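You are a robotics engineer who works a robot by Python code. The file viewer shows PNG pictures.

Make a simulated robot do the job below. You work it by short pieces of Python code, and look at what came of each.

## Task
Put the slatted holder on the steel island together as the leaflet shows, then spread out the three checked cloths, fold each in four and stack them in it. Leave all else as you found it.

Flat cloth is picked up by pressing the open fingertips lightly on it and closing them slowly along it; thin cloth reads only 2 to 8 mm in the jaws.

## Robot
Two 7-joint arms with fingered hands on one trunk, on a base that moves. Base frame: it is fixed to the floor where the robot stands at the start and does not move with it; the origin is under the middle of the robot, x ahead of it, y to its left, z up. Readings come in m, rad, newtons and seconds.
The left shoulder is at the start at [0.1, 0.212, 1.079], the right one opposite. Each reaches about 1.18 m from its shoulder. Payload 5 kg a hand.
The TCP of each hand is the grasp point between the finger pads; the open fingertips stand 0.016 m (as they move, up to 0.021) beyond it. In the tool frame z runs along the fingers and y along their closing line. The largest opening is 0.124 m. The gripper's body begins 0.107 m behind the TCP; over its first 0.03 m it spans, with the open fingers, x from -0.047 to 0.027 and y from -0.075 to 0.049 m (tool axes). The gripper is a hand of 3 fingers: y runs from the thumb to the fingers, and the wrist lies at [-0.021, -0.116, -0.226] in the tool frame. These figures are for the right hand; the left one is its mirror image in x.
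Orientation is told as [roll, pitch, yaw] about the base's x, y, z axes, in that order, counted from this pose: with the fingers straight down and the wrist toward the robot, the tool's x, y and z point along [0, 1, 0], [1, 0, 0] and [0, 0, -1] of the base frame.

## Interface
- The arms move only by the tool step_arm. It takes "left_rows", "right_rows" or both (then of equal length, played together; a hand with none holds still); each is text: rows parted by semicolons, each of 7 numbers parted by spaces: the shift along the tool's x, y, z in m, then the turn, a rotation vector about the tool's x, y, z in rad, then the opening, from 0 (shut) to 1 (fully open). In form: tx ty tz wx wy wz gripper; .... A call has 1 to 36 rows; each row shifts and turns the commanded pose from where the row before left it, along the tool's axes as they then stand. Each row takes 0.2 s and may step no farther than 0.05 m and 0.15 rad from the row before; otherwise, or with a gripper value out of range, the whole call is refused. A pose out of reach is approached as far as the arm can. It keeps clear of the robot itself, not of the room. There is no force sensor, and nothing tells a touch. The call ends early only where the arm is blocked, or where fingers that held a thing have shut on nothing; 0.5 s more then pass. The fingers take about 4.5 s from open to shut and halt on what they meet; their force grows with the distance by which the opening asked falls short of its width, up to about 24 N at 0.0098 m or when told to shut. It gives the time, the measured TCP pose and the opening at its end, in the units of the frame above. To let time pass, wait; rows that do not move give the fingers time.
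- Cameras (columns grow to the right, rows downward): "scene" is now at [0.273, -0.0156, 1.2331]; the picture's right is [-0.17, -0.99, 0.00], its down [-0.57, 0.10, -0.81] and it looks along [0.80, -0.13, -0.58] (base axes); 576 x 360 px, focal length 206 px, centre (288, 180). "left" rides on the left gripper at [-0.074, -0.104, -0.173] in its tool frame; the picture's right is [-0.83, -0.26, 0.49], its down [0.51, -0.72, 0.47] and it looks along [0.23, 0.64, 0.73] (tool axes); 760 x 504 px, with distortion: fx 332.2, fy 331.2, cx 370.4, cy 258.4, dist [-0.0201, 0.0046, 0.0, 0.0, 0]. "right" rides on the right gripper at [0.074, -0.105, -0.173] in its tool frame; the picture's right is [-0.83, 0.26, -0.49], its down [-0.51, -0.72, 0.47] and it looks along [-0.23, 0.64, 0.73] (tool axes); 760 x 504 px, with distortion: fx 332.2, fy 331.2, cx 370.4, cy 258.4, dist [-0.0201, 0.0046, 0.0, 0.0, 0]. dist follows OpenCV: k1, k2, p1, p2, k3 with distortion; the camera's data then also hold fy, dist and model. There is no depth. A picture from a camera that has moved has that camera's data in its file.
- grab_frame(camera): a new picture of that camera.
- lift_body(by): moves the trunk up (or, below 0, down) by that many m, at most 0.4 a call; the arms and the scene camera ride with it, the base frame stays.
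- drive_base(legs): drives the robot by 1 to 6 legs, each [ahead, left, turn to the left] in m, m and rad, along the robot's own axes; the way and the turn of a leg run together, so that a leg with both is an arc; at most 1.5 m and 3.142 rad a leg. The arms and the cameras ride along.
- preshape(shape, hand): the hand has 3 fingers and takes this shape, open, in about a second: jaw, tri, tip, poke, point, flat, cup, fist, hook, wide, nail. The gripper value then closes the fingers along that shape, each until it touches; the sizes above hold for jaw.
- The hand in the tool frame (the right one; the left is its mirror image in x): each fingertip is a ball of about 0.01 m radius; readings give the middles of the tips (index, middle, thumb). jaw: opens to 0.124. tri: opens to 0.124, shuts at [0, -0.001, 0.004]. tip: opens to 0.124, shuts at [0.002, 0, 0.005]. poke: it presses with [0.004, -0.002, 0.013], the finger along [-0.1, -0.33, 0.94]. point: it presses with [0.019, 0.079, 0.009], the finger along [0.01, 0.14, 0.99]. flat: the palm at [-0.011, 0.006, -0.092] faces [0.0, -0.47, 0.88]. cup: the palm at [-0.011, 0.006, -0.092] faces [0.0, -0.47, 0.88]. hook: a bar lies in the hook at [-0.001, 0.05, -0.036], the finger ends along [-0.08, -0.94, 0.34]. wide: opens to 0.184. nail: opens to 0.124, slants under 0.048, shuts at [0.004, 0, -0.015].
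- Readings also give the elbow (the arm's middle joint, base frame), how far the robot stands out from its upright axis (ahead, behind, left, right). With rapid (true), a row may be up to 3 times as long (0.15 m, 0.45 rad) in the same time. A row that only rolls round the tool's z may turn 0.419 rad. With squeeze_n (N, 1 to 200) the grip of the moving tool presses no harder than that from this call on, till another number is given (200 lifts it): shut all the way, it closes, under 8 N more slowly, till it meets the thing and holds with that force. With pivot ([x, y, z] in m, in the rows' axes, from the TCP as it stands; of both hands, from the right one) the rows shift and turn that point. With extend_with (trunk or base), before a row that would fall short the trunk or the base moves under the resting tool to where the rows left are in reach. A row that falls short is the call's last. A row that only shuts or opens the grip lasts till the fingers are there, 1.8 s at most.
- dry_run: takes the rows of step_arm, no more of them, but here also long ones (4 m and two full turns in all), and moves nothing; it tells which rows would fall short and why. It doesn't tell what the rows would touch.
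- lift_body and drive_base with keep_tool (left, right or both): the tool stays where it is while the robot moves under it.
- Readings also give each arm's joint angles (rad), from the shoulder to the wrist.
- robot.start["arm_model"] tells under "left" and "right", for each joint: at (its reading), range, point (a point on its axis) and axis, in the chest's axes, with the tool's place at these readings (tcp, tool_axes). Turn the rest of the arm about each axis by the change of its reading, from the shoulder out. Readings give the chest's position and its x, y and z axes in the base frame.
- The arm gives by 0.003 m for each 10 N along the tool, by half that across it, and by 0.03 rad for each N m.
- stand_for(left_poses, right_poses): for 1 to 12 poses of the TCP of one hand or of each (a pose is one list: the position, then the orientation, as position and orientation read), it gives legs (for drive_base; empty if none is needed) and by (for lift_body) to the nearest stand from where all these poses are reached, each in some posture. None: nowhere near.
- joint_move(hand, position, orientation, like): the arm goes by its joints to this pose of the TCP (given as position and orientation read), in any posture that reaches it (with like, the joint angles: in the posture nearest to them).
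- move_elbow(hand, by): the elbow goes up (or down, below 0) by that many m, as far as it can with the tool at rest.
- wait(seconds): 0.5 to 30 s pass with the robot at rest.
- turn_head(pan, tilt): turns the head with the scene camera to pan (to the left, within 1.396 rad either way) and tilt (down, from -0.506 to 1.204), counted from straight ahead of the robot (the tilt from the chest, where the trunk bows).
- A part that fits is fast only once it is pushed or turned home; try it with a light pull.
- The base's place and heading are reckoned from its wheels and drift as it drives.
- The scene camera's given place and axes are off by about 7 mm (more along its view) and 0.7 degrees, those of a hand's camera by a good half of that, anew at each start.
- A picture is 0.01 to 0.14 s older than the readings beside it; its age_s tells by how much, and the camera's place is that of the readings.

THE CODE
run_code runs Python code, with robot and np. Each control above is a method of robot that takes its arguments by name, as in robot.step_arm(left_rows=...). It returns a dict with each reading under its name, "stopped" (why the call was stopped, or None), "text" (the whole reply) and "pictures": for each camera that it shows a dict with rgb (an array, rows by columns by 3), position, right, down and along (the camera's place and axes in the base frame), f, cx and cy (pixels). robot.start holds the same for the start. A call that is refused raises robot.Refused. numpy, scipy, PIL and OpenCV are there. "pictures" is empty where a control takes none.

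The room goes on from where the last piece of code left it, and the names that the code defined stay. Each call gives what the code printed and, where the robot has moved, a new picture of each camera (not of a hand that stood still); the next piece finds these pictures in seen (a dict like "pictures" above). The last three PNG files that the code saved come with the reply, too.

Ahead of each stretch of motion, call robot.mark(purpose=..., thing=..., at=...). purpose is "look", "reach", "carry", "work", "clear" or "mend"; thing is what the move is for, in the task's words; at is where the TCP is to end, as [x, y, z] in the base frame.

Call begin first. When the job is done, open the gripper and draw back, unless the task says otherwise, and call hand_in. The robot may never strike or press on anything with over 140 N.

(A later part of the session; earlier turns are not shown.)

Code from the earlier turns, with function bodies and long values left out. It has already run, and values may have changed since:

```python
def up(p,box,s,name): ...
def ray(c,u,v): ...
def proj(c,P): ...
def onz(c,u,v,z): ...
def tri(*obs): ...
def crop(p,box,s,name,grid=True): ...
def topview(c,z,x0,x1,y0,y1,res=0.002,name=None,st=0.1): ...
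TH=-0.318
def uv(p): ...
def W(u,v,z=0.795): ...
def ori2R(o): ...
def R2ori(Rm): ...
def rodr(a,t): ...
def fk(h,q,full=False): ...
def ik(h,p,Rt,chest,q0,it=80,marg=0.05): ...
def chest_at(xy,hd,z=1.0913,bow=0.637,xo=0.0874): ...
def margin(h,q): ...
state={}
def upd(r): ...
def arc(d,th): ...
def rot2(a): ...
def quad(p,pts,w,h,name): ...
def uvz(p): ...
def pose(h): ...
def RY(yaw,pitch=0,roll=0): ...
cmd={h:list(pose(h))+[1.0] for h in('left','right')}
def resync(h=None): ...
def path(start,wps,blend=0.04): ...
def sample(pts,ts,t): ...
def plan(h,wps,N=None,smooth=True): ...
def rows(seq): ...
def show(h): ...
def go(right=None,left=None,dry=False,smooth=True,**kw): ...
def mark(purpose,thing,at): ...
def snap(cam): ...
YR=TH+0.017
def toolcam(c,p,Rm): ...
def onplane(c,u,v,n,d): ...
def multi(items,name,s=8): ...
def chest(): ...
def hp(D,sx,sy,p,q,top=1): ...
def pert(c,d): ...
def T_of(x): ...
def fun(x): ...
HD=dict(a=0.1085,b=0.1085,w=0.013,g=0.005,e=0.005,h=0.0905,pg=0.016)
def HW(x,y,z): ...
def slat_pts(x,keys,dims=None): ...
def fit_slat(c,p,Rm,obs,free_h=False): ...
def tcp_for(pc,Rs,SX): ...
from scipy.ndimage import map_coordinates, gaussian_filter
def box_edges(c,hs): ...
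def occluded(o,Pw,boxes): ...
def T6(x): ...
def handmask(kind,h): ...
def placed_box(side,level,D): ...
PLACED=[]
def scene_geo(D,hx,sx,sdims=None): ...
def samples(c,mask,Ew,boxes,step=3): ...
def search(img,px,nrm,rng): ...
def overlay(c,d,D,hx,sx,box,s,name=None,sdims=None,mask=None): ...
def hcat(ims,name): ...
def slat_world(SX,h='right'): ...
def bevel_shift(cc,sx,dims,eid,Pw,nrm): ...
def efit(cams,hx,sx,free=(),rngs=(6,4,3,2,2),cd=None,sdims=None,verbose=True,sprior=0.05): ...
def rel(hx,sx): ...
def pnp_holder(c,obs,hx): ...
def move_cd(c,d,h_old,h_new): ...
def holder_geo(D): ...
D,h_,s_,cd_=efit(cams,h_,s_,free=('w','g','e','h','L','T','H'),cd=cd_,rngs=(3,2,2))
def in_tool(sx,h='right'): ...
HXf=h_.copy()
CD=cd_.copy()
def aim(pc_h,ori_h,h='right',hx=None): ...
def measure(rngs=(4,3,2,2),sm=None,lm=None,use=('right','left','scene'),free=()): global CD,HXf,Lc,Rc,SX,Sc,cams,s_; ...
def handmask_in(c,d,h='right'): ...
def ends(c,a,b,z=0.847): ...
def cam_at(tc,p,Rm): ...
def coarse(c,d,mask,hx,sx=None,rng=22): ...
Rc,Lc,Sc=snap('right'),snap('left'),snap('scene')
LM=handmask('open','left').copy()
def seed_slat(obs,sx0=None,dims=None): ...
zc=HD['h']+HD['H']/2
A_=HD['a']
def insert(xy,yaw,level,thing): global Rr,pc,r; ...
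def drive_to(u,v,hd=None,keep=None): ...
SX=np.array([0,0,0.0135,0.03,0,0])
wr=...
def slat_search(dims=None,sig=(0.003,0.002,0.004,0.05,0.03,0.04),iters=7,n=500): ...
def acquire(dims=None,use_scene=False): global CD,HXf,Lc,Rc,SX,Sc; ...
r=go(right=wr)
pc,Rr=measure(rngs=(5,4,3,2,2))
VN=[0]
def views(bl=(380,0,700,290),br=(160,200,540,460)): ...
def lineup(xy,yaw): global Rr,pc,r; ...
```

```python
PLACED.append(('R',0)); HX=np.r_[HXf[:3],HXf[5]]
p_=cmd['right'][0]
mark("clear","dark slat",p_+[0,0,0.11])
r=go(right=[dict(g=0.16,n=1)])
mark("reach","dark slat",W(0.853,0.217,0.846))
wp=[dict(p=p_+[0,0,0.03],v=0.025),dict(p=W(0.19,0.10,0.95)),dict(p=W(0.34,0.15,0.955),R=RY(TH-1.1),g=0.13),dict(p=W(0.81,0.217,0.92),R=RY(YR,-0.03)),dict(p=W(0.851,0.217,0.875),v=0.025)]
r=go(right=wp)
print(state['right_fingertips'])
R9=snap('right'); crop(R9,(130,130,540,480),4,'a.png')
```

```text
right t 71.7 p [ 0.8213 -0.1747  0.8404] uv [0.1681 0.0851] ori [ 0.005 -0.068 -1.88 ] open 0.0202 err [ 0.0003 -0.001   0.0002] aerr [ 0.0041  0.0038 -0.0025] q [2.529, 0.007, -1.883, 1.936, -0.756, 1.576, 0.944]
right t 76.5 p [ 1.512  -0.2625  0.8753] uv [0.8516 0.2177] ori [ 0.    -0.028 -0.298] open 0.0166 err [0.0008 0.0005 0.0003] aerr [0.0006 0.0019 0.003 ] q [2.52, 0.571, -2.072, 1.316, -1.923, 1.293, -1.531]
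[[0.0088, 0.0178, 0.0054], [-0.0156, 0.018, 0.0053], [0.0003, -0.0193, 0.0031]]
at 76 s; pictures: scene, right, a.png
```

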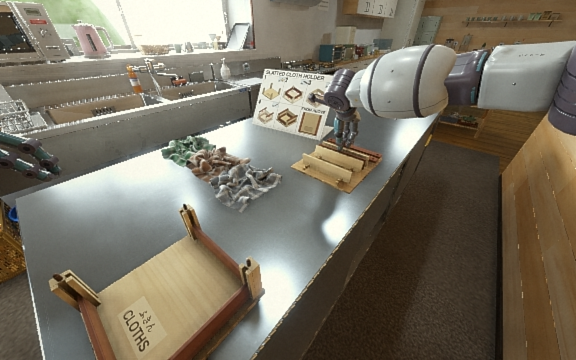

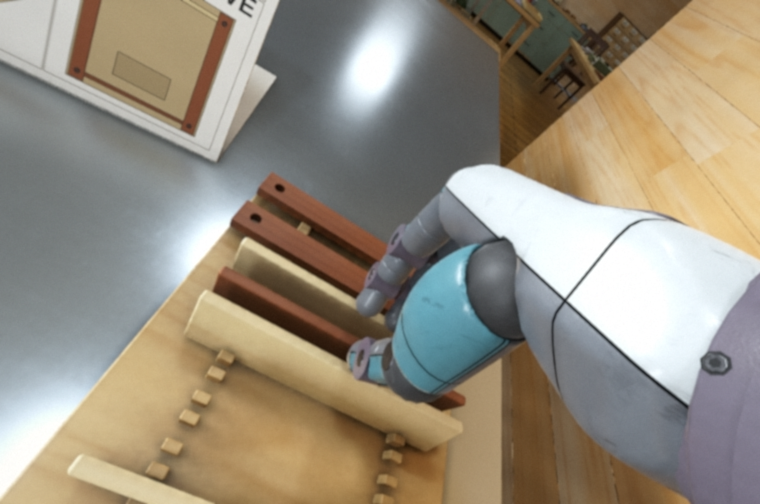

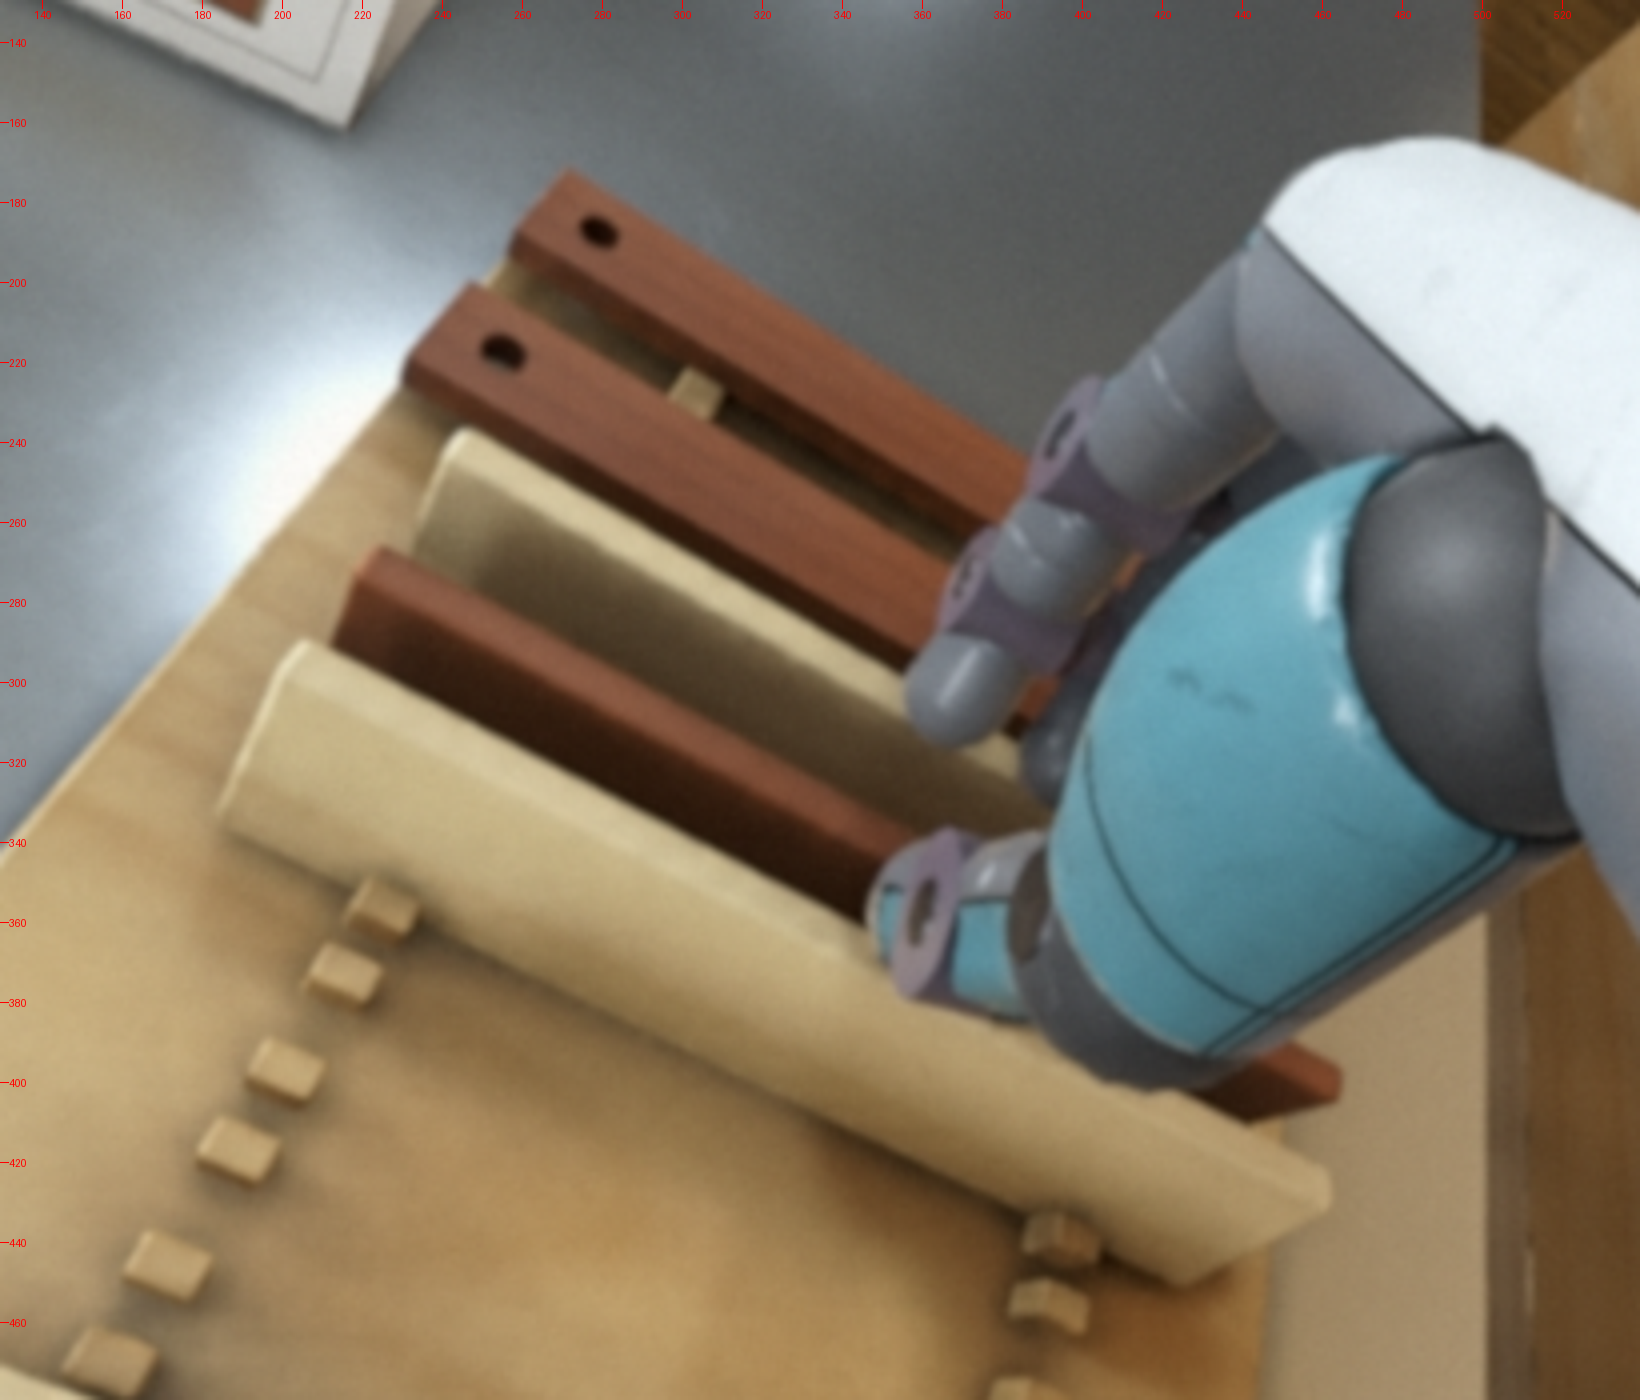

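```python
for z in (0.847,0.845):
    ends(R9,(221,269.5),(465,400.5),z); ends(R9,(202,292.5),(462.5,427),z); print(uv(onz(R9,243.5,239,z)),uv(onz(R9,370,311,z)))
print(uvz(onz(R9,183.5,334,0.8015)),uvz(onz(R9,425,451,0.8015)))
for z in (0.818,0.822): print(z,[uv(onz(R9,*a,z)) for a in [(255.3,217.3),(279.3,187.3),(231.5,218.5),(247,200)]])
print(uv(onz(R9,73,465,0.847)))
```

```text
[0.8501 0.3174] [0.853  0.1157] mid [0.8516 0.2166] len 0.2017 yaw 0.0142
[0.8308 0.3179] [0.833 0.116] mid [0.8319 0.217 ] len 0.2019 yaw 0.0109
[0.8789 0.3181] [0.8805 0.2132]
[0.8512 0.3177] [0.8541 0.114 ] mid [0.8527 0.2158] len 0.2037 yaw 0.0142
[0.8317 0.3182] [0.8339 0.1143] mid [0.8328 0.2162] len 0.2039 yaw 0.0109
[0.8802 0.3184] [0.8818 0.2124]
[0.8194 0.3175 0.8015] [0.8209 0.1129 0.8015]
0.818 [array([0.9237, 0.3257]), array([0.9688, 0.3258]), array([0.91  , 0.3394]), array([0.9351, 0.3399])]
0.822 [array([0.9205, 0.3251]), array([0.9648, 0.3252]), array([0.9071, 0.3385]), array([0.9317, 0.339 ])]
[0.7383 0.3163]
at 76 s; pictures: none, as the robot has not moved
```

```python
mark("work","dark slat",W(0.852,0.217,0.8535))
r=go(right=[dict(p=W(0.8575,0.2165,0.861),R=RY(YR-0.004,-0.06),g=0.105,n=2),dict(p=W(0.852,0.2165,0.8532),n=2),dict(g=0.2,n=3)],smooth=False)
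print(state['right_fingertips'])
R9=snap('right'); crop(R9,(130,130,540,480),4,'a.png')
```

```text
right t 78.7 p [ 1.5119 -0.2637  0.855 ] uv [0.8519 0.2165] ori [ 0.003 -0.061 -0.307] open 0.0226 err [-0.0001  0.      0.0018] aerr [ 0.0026 -0.0019 -0.0018] q [2.499, 0.571, -2.087, 1.335, -1.976, 1.283, -1.473]
[[0.0083, 0.0218, 0.0056], [-0.015, 0.0221, 0.0033], [0.0006, -0.0223, 0.0037]]
at 79 s; pictures: scene, right, a.png
```

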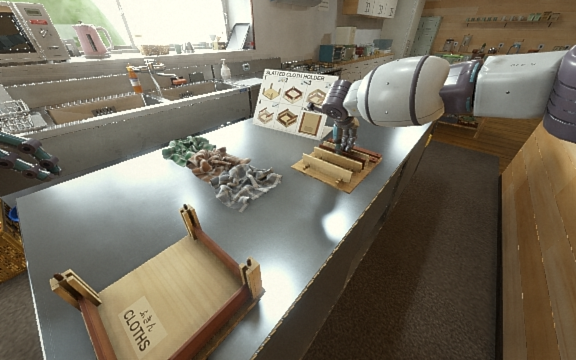

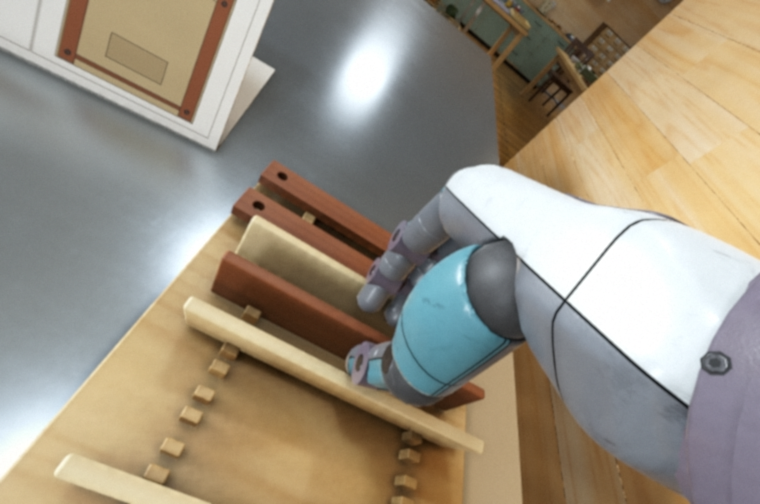

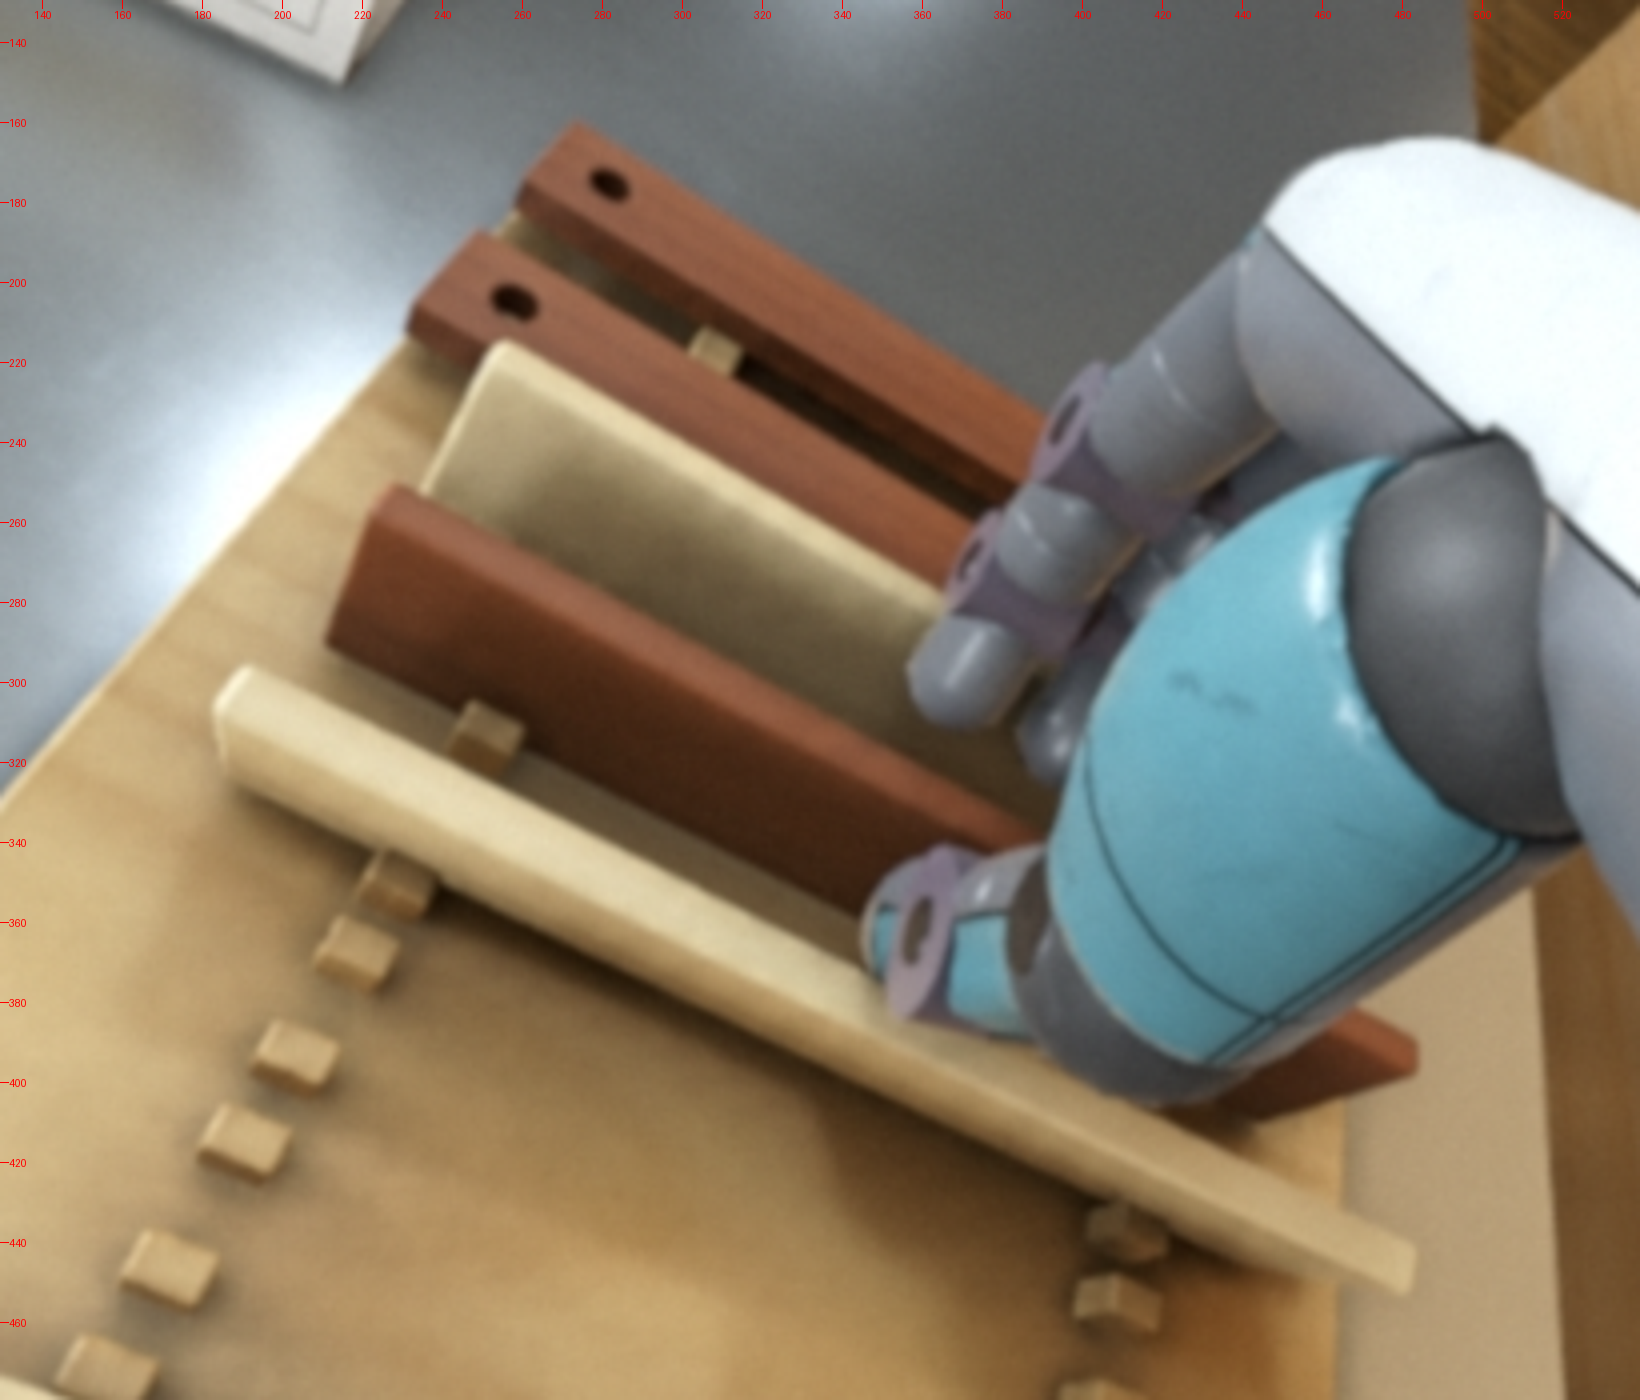

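```python
mark("reach","dark slat",W(0.851,0.2165,0.846))
r=go(right=[dict(p=W(0.852,0.2165,0.857),g=0.19,n=1),dict(g=0.1,n=3),dict(p=W(0.8505,0.2165,0.8455),n=3)],smooth=False)
print(state['right_fingertips'])
R9=snap('right'); crop(R9,(130,130,540,480),4,'a.png')
```

```text
right t 81.2 p [ 1.5115 -0.2635  0.8509] uv [0.8515 0.2166] ori [ 0.004 -0.067 -0.306] open 0.013 err [ 0.0009 -0.0002  0.0054] aerr [ 0.0017 -0.0079 -0.0007] q [2.494, 0.569, -2.089, 1.339, -1.986, 1.281, -1.464]
[[0.0093, 0.0159, 0.0045], [-0.0148, 0.0151, 0.0051], [-0.0001, -0.0186, 0.0044]]
at 81 s; pictures: scene, right, a.png
```

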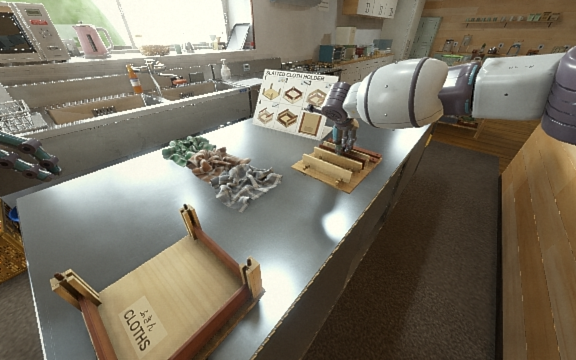

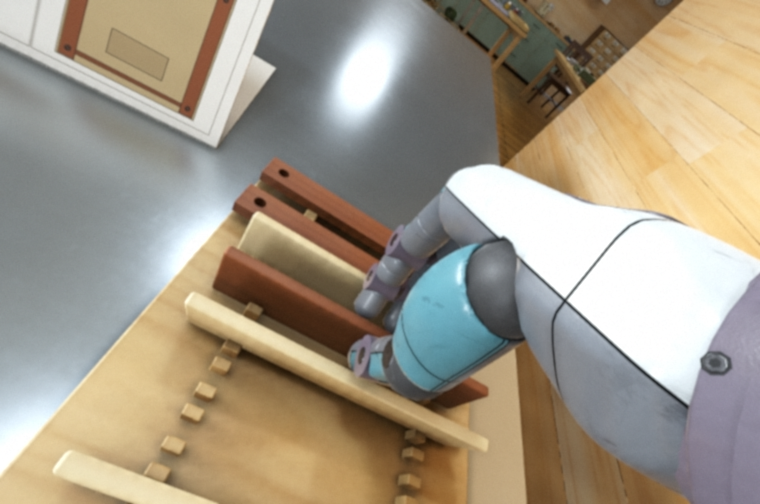

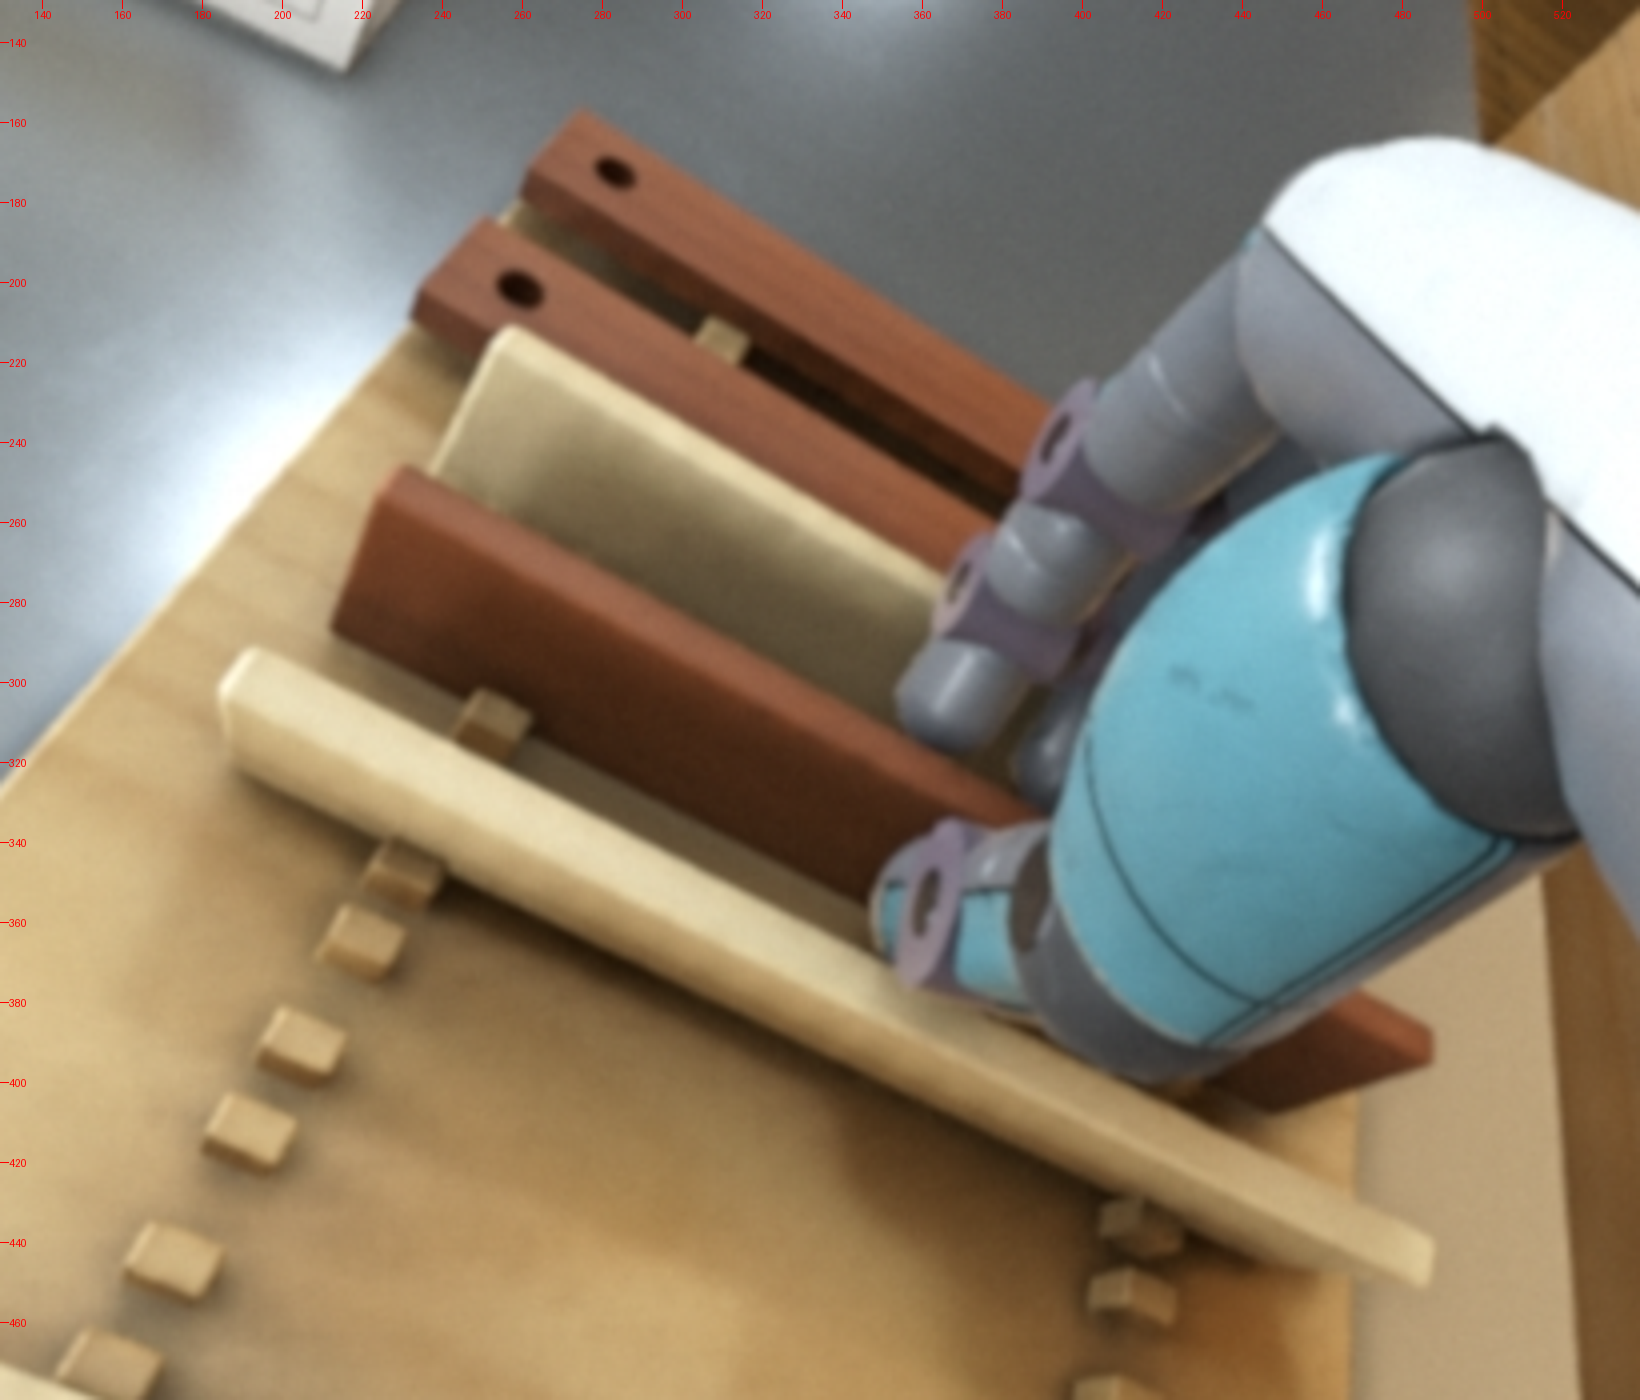

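```python
r=go(right=[dict(p=W(0.8505,0.2165,0.8515),n=1),dict(g=0.0,n=1)],smooth=False,squeeze_n=2)
print(state['right_fingertips'])
r=go(right=[dict(p=W(0.8485,0.2165,0.848),R=RY(YR-0.004,-0.09),n=2),dict(p=W(0.8485,0.2165,0.842),n=2)],smooth=False)
print(state['right_fingertips'])
R9=snap('right'); crop(R9,(130,130,540,480),4,'a.png')
```

```text
right t 82.2 p [ 1.5114 -0.2632  0.852 ] uv [0.8513 0.2168] ori [ 0.003 -0.059 -0.306] open 0.0042 err [0.0008 0.0001 0.0005] aerr [ 0.0032  0.0001 -0.0008] q [2.496, 0.572, -2.086, 1.339, -1.979, 1.283, -1.471]
[[0.0074, 0.0122, 0.0055], [-0.0158, 0.0123, 0.0044], [-0.0002, -0.0146, 0.0044]]
right t 83.5 p [ 1.5085 -0.2626  0.8457] uv [0.8483 0.2165] ori [ 0.002 -0.093 -0.305] open 0.0042 err [-0.0002  0.0001  0.0037] aerr [ 0.001  -0.0035  0.0002] q [2.492, 0.567, -2.098, 1.36, -2.018, 1.286, -1.431]
[[0.0074, 0.0122, 0.0055], [-0.0161, 0.0111, 0.0036], [-0.0002, -0.0146, 0.0044]]
at 83 s; pictures: scene, right, a.png
```

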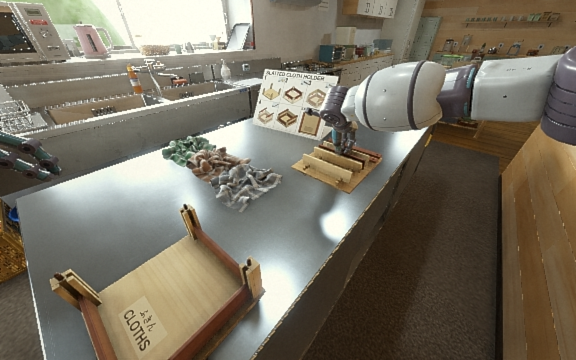

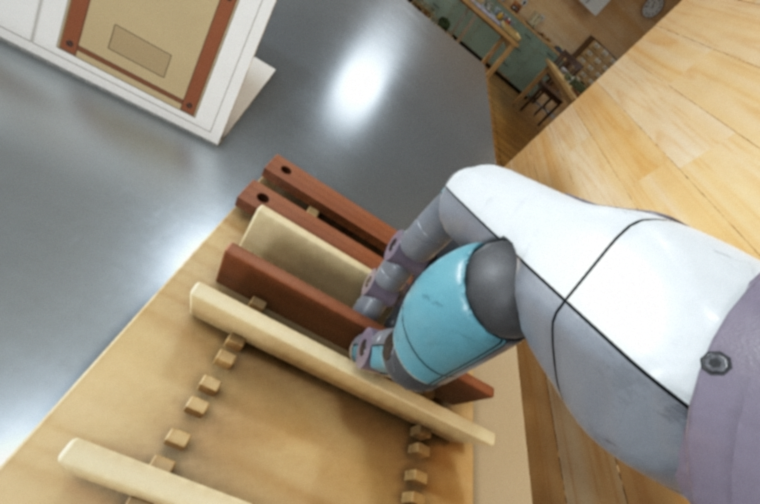

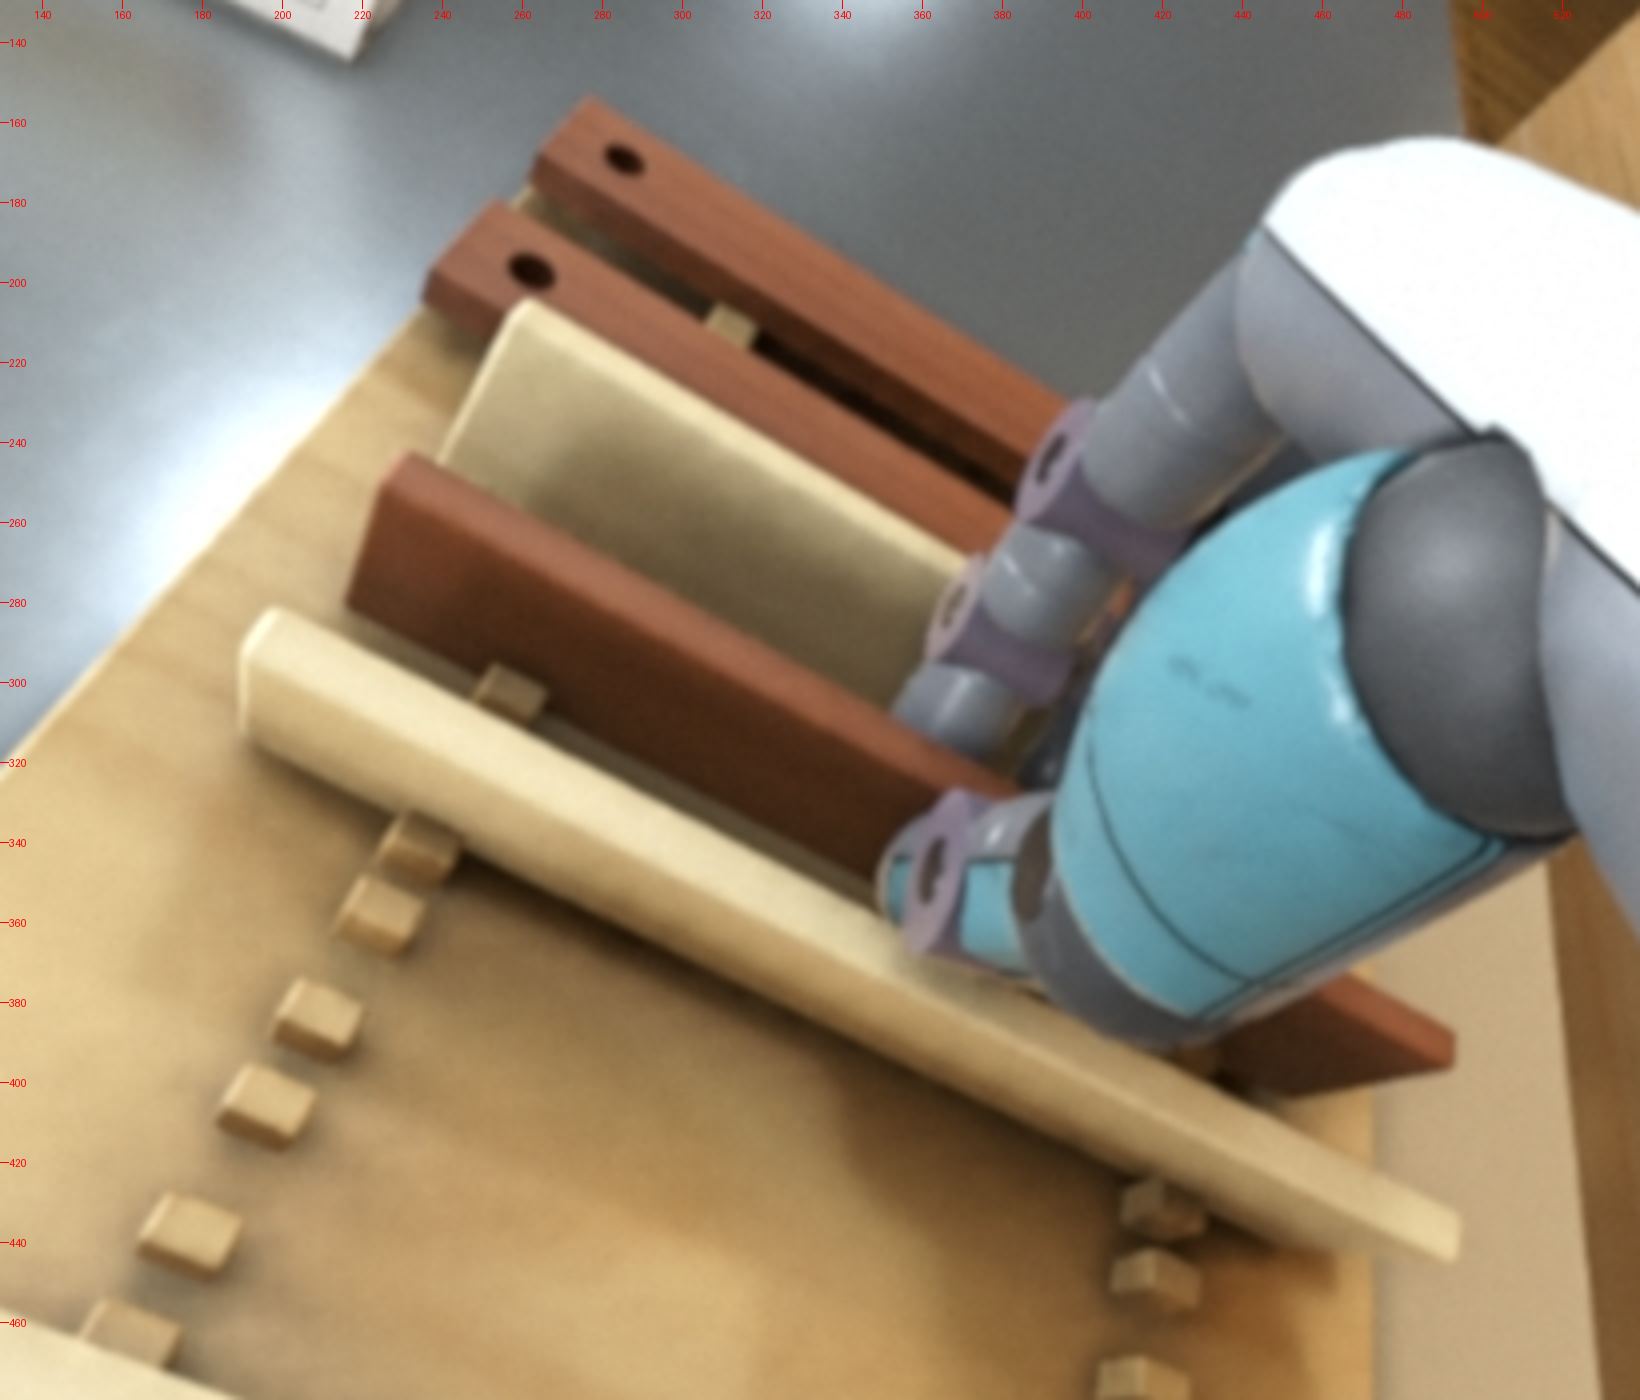

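```python
r=go(right=[dict(p=W(0.8485,0.2165,0.8448),n=1),dict(g=0,n=3)],smooth=False,squeeze_n=16)
print(state['right_fingertips'])
SX=np.array([0,0,0.021,0.0,0,0])
HX=np.r_[W(0.174,0.194,0.8055),HXf[5]]
pt,Rt=tcp_for(HW(0,A_,zc+0.026),RY(HX[3]+np.pi/2),SX)
wr=[dict(p=W(0.847,0.2165,0.866),v=0.008),dict(p=W(0.84,0.2165,0.91),v=0.025),dict(p=W(0.68,0.23,0.975),R=RY(YR+0.3)),dict(p=pt+[0,0,0.012],R=Rt),dict(p=pt,v=0.01)]
d=go(right=wr,dry=True)
if 'every row' in d['text']:
    mark("carry","dark slat",HW(0,A_,0.044))
    r=go(right=wr); print(state['right_fingertips'])
    h0=HXf.copy(); HXf[:3]=HX[:3]
    for i,c in((1,Lc),(2,Sc)): CD[i]=move_cd(c,CD[i],h0,HXf)
    acquire(); pc,Rr=measure(rngs=(5,4,3,2,2)); views((380,0,700,290))
```

```text
right t 84.4 p [ 1.5088 -0.2625  0.8462] uv [0.8486 0.2167] ori [ 0.002 -0.089 -0.306] open 0.0042 err [0.0001 0.0002 0.0014] aerr [ 0.0022  0.0004 -0.0008] q [2.492, 0.569, -2.096, 1.36, -2.016, 1.286, -1.435]
[[0.0074, 0.0098, 0.0046], [-0.0161, 0.0111, 0.0036], [-0.0004, -0.012, 0.0034]]
23 every row is in reach
right fingertips at the last pose, as now bent (base frame): [[0.889, 0.041, 0.962], [0.912, 0.035, 0.963], [0.89, 0.018, 0.964]]
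right t 89.4 p [0.8936 0.029  0.967 ] uv [0.1731 0.3012] ori [ 0.    -0.002  1.264] open 0.0041 err [-0.0001 -0.0013 -0.0003] aerr [ 0.0019 -0.0006  0.    ] q [2.599, 0.194, -1.677, 1.995, -1.831, 1.079, -1.96]
[[0.0074, 0.0098, 0.0046], [-0.0168, 0.0109, 0.0046], [-0.0004, -0.012, 0.0034]]
coarse (np.float64(4.771893054771547), -3, -2) 254
coarse (np.float64(4.851614594385356), 0, 0) 382
coarse (np.float64(4.871037776182315), 0, 0) 200
search [-0.0012  0.0003  0.0219  0.0677  0.0076 -0.0068]
n [311, 432, 273] rms 0.275 {}
holder [0.1709 0.1953 0.8036] [-0.0014 -0.0015  0.0077]
[[-0.     -0.      0.      0.     -0.      0.    ]
 [ 0.006   0.0035 -0.0041 -0.0106  0.0123 -0.0088]
 [-0.0004  0.0014 -0.0042 -0.0076  0.0041 -0.0044]]
SX [-0.0008  0.0007  0.023   0.0594 -0.0085  0.0004]
slat in holder: centre [0.004  0.1065 0.1406] ori [-0.0068  0.0562  1.5737]
 bottom end [-0.0981  0.1049  0.1174]
 bottom end [0.1065 0.1056 0.1188]
at 89 s; pictures: scene, right
```

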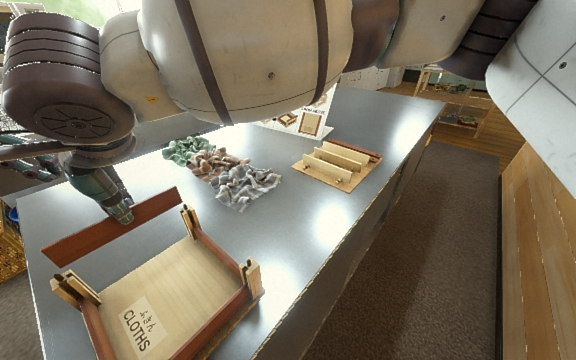

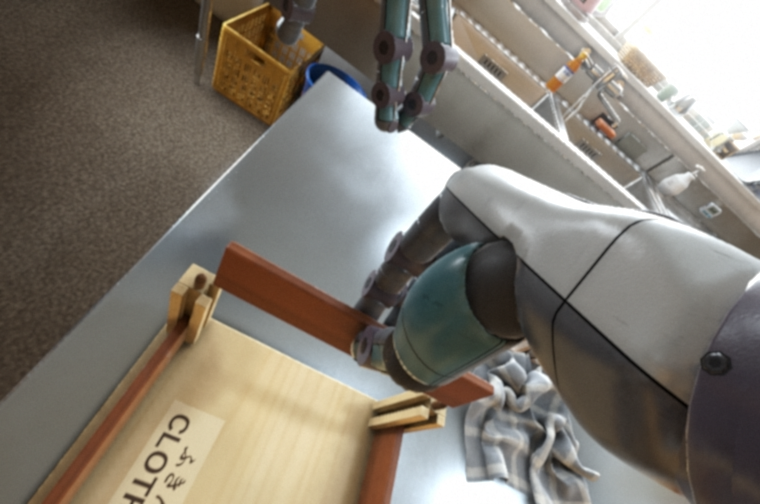

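```python
if lineup((0,A_),np.pi/2): insert((0,A_),np.pi/2,0,"dark slat")
views((380,50,640,310))
```

```text
right t 90.5 p [0.8904 0.0308 0.9445] uv [0.1695 0.3019] ori [ 0.007 -0.059  1.264] open 0.004 err [ 0.0001 -0.0013  0.0001] aerr [ 0.0027 -0.0006  0.0032] q [2.578, 0.199, -1.709, 2.04, -1.953, 1.044, -1.869]
[[0.0076, 0.0108, 0.0046], [-0.0168, 0.0109, 0.0046], [-0.0004, -0.012, 0.0034]]
n [329, 408, 261] rms 0.261 {}
holder [0.171  0.1955 0.8039] [-0.0022 -0.003   0.0076]
[[-0.     -0.      0.      0.     -0.      0.    ]
 [ 0.0056  0.0039 -0.0045 -0.0113  0.0104 -0.009 ]
 [-0.0009  0.0029 -0.0027 -0.0112  0.0041 -0.0057]]
SX [-0.0009  0.0008  0.0233  0.0553 -0.0079  0.0049]
slat in holder: centre [0.0003 0.1084 0.1176] ori [ 0.0025 -0.0054  1.5697]
 bottom end [-0.102   0.1086  0.0954]
 bottom end [0.1026 0.1084 0.0949]
ok True [np.float64(0.0002678740960363607), np.float64(0.0003981699906006886)]
right t 91.4 p [0.8902 0.0316 0.9331] uv [0.1691 0.3026] ori [ 0.002 -0.052  1.265] open 0.004 err [ 0.0002 -0.0008 -0.0004] aerr [ 0.0005 -0.0025  0.0029] q [2.567, 0.19, -1.721, 2.039, -1.969, 1.045, -1.864]
n [330, 374, 260] rms 0.273 {}
holder [0.171  0.1952 0.8037] [-0.0011 -0.0033  0.0079]
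[[-0.     -0.      0.      0.     -0.      0.    ]
 [ 0.0054  0.0032 -0.0044 -0.0103  0.0101 -0.0087]
 [-0.0008  0.0022 -0.003  -0.0105  0.0042 -0.0054]]
SX [-0.0009  0.0003  0.0232  0.0569 -0.0089  0.0061]
slat in holder: centre [0.0001 0.1089 0.1064] ori [-0.0034  0.0043  1.5688]
 bottom end [-0.1022  0.109   0.0835]
 bottom end [0.1024 0.1086 0.0842]
right t 93.1 p [0.8898 0.0307 0.8501] uv [0.169  0.3017] ori [ 0.002 -0.052  1.265] open 0.004 err [-0.0002 -0.0017  0.0014] aerr [ 0.0005 -0.0025  0.0029] q [2.464, 0.169, -1.812, 2.054, -2.147, 1.026, -1.777]
n [348, 249, 174] rms 0.251 {}
holder [0.1712 0.1952 0.8046] [-0.0015 -0.0019  0.0095]
[[-0.     -0.      0.      0.     -0.      0.    ]
 [ 0.0055  0.003  -0.0037 -0.0114  0.0117 -0.0072]
 [-0.0008  0.003  -0.0013 -0.0135  0.0034 -0.0046]]
SX [ 0.      0.0004  0.0229  0.0715  0.0024 -0.0013]
slat in holder: centre [-0.0013  0.1081  0.0228] ori [0.0064 0.0183 1.5751]
 bottom end [-0.1037  0.1072  0.001 ]
 bottom end [ 0.1009  0.1081 -0.0003]
at 93 s; pictures: scene, right, v4.png
```

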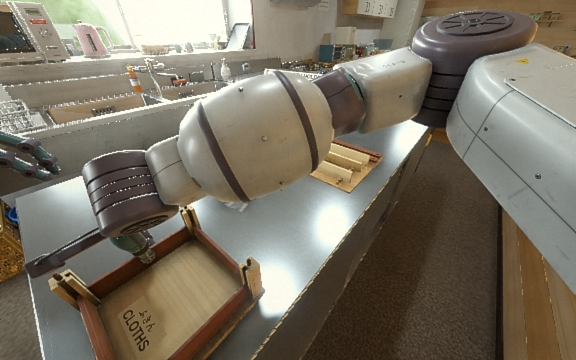

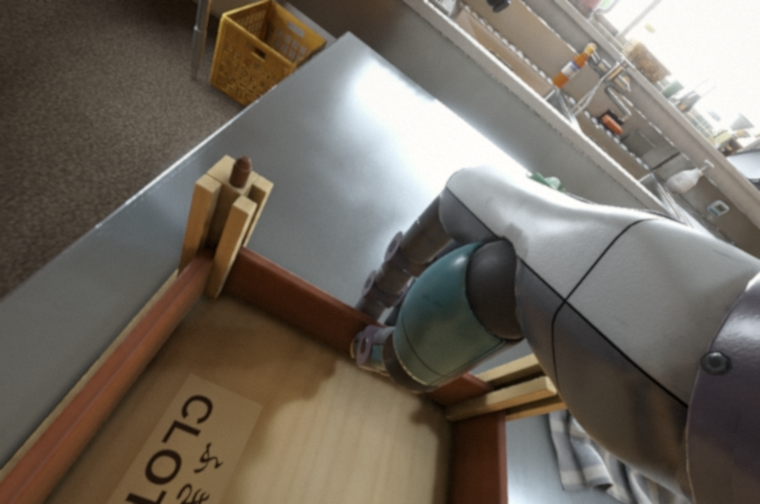

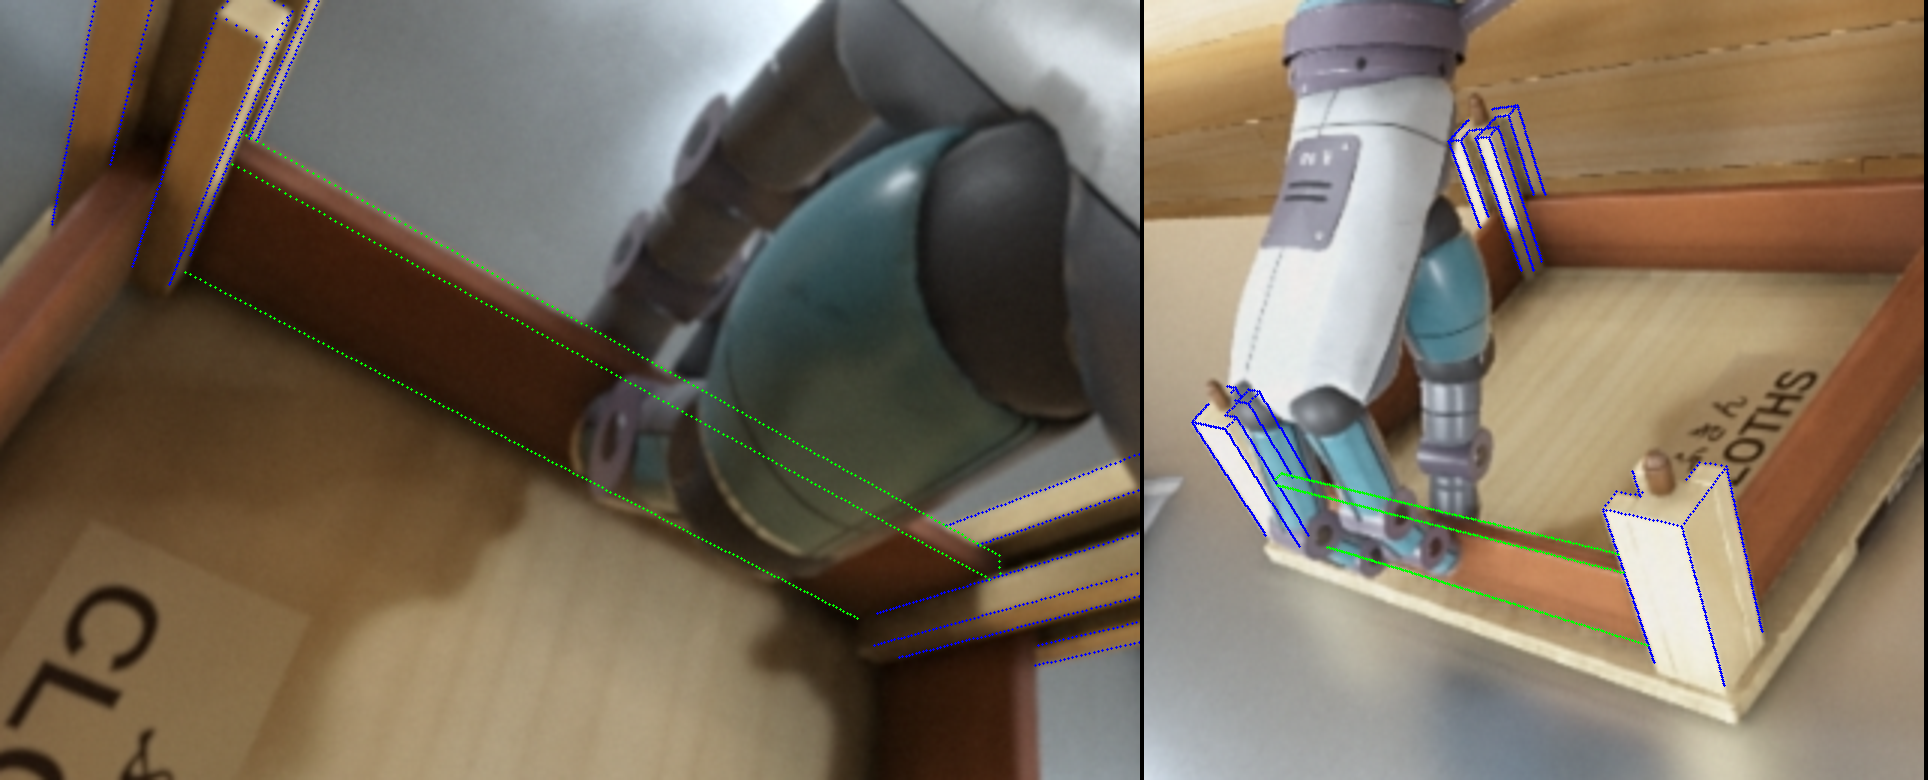

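```python
PLACED.append(('L',0)); HXyaw={1:HXf.copy()}; CDyaw={1:CD.copy()}
def release_and_pick(u,v,via,thing,z=0.838,g=0.2,up=0.03):
    global r
    p_=cmd['right'][0]
    mark("clear","slat",p_+[0,0,up+0.03])
    r=go(right=[dict(g=g,n=1)])
    mark("reach",thing,W(u,v,z))
    wp=[dict(p=p_+[0,0,up],v=0.025)]+via+[dict(p=W(u-0.03,v,0.915),R=RY(YR-0.004)),dict(p=W(u,v,0.872),v=0.025),dict(p=W(u,v,z),v=0.012)]
    r=go(right=wp)
    r=go(right=[dict(g=0,n=1)],squeeze_n=16); print(state['right_fingertips'])
    return 0.002<state['right_opening']<0.011 and abs(pose('right')[0][2]-z)<0.003
def carry(xy,yaw,thing,hx0,cd0,level=1):
    global r,SX,HXf,CD,HX,pc,Rr
    SX=np.array([0,0,0.0135,0.05,0,0]); HXf=hx0.copy(); CD=cd0.copy(); HX=np.r_[HXf[:3],HXf[5]]
    pt,Rt=tcp_for(HW(xy[0],xy[1],zc+0.026),RY(HX[3]+yaw),SX); u,v=uv(cmd['right'][0])
    wr=[dict(p=W(u,v,0.862),v=0.01),dict(p=W(u-0.008,v,0.905),v=0.025),dict(p=W(u-0.15,v+0.15*(uv(pt)[1]-v),0.97),R=RY(YR+0.2*yaw)),dict(p=pt+[0,0,0.012],R=Rt),dict(p=pt,v=0.01)]
    d=go(right=wr,dry=True)
    if 'every row' not in d['text']: return False
    mark("carry",thing,HW(xy[0],xy[1],0.045*level+0.036))
    r=go(right=wr); print(state['right_fingertips'])
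    acquire(); pc,Rr=measure(rngs=(5,4,3,2,2)); return True
ok=release_and_pick(0.7405,0.216,[dict(p=W(0.19,0.295,0.95)),dict(p=W(0.36,0.27,0.955),R=RY(TH+1.1))],"light slat")
if ok: carry((0,A_),np.pi/2,"light slat",HXyaw[1],CDyaw[1]); views((380,0,640,290))
```

```text
right t 94.5 p [0.8899 0.0308 0.849 ] uv [0.169  0.3018] ori [ 0.002 -0.052  1.265] open 0.0249 err [-0.0001 -0.0016  0.0003] aerr [ 0.0005 -0.0025  0.0029] q [2.463, 0.168, -1.812, 2.054, -2.15, 1.026, -1.777]
right t 99.3 p [ 1.4066 -0.2303  0.8379] uv [0.7414 0.2153] ori [ 0.    -0.002 -0.307] open 0.0251 err [ 0.0007 -0.0009 -0.0001] aerr [-0.0006 -0.0019 -0.002 ] q [2.478, 0.588, -2.011, 1.566, -1.986, 1.422, -1.307]
right t 100.7 p [ 1.4065 -0.2304  0.838 ] uv [0.7414 0.2152] ori [ 0.    -0.002 -0.307] open 0.0022 err [ 0.0006 -0.001   0.    ] aerr [-0.0006 -0.0019 -0.002 ] q [2.478, 0.59, -2.011, 1.567, -1.986, 1.421, -1.306]
[[0.0079, 0.0089, 0.0049], [-0.0163, 0.0099, 0.0053], [-0.0004, -0.0128, 0.0048]]
20 every row is in reach
right fingertips at the last pose, as now bent (base frame): [[0.887, 0.042, 0.954], [0.91, 0.035, 0.954], [0.888, 0.018, 0.954]]
right t 105.3 p [0.8909 0.0304 0.9586] uv [0.1701 0.3017] ori [-0.002 -0.052  1.267] open 0.0016 err [-0.0005 -0.0012 -0.0002] aerr [ 0.0013 -0.0025  0.0046] q [2.597, 0.199, -1.696, 2.032, -1.916, 1.054, -1.895]
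[[0.0079, 0.0089, 0.0049], [-0.0163, 0.0099, 0.0053], [-0.0004, -0.0128, 0.0048]]
coarse (np.float64(4.473118383656286), 0, 0) 262
coarse (np.float64(4.83838665677204), 0, 0) 367
coarse (np.float64(4.721278835246811), 0, 0) 188
search [-0.0023  0.0001  0.0139  0.0499 -0.0199  0.0016]
n [314, 413, 254] rms 0.269 {}
holder [0.1709 0.1952 0.804 ] [0.0001 0.003  0.0099]
[[-0.     -0.      0.      0.     -0.      0.    ]
 [ 0.0067  0.0023 -0.0023 -0.0088  0.0168 -0.0068]
 [-0.0006  0.0015 -0.0019 -0.0097  0.0049 -0.0052]]
SX [-0.0022  0.0001  0.014   0.0519 -0.0167  0.0011]
slat in holder: centre [0.0021 0.1073 0.1407] ori [-0.0216 -0.0005  1.5735]
 bottom end [-0.0997  0.107   0.116 ]
 bottom end [0.1049 0.1076 0.1204]
at 105 s; pictures: scene, right, v5.png
```

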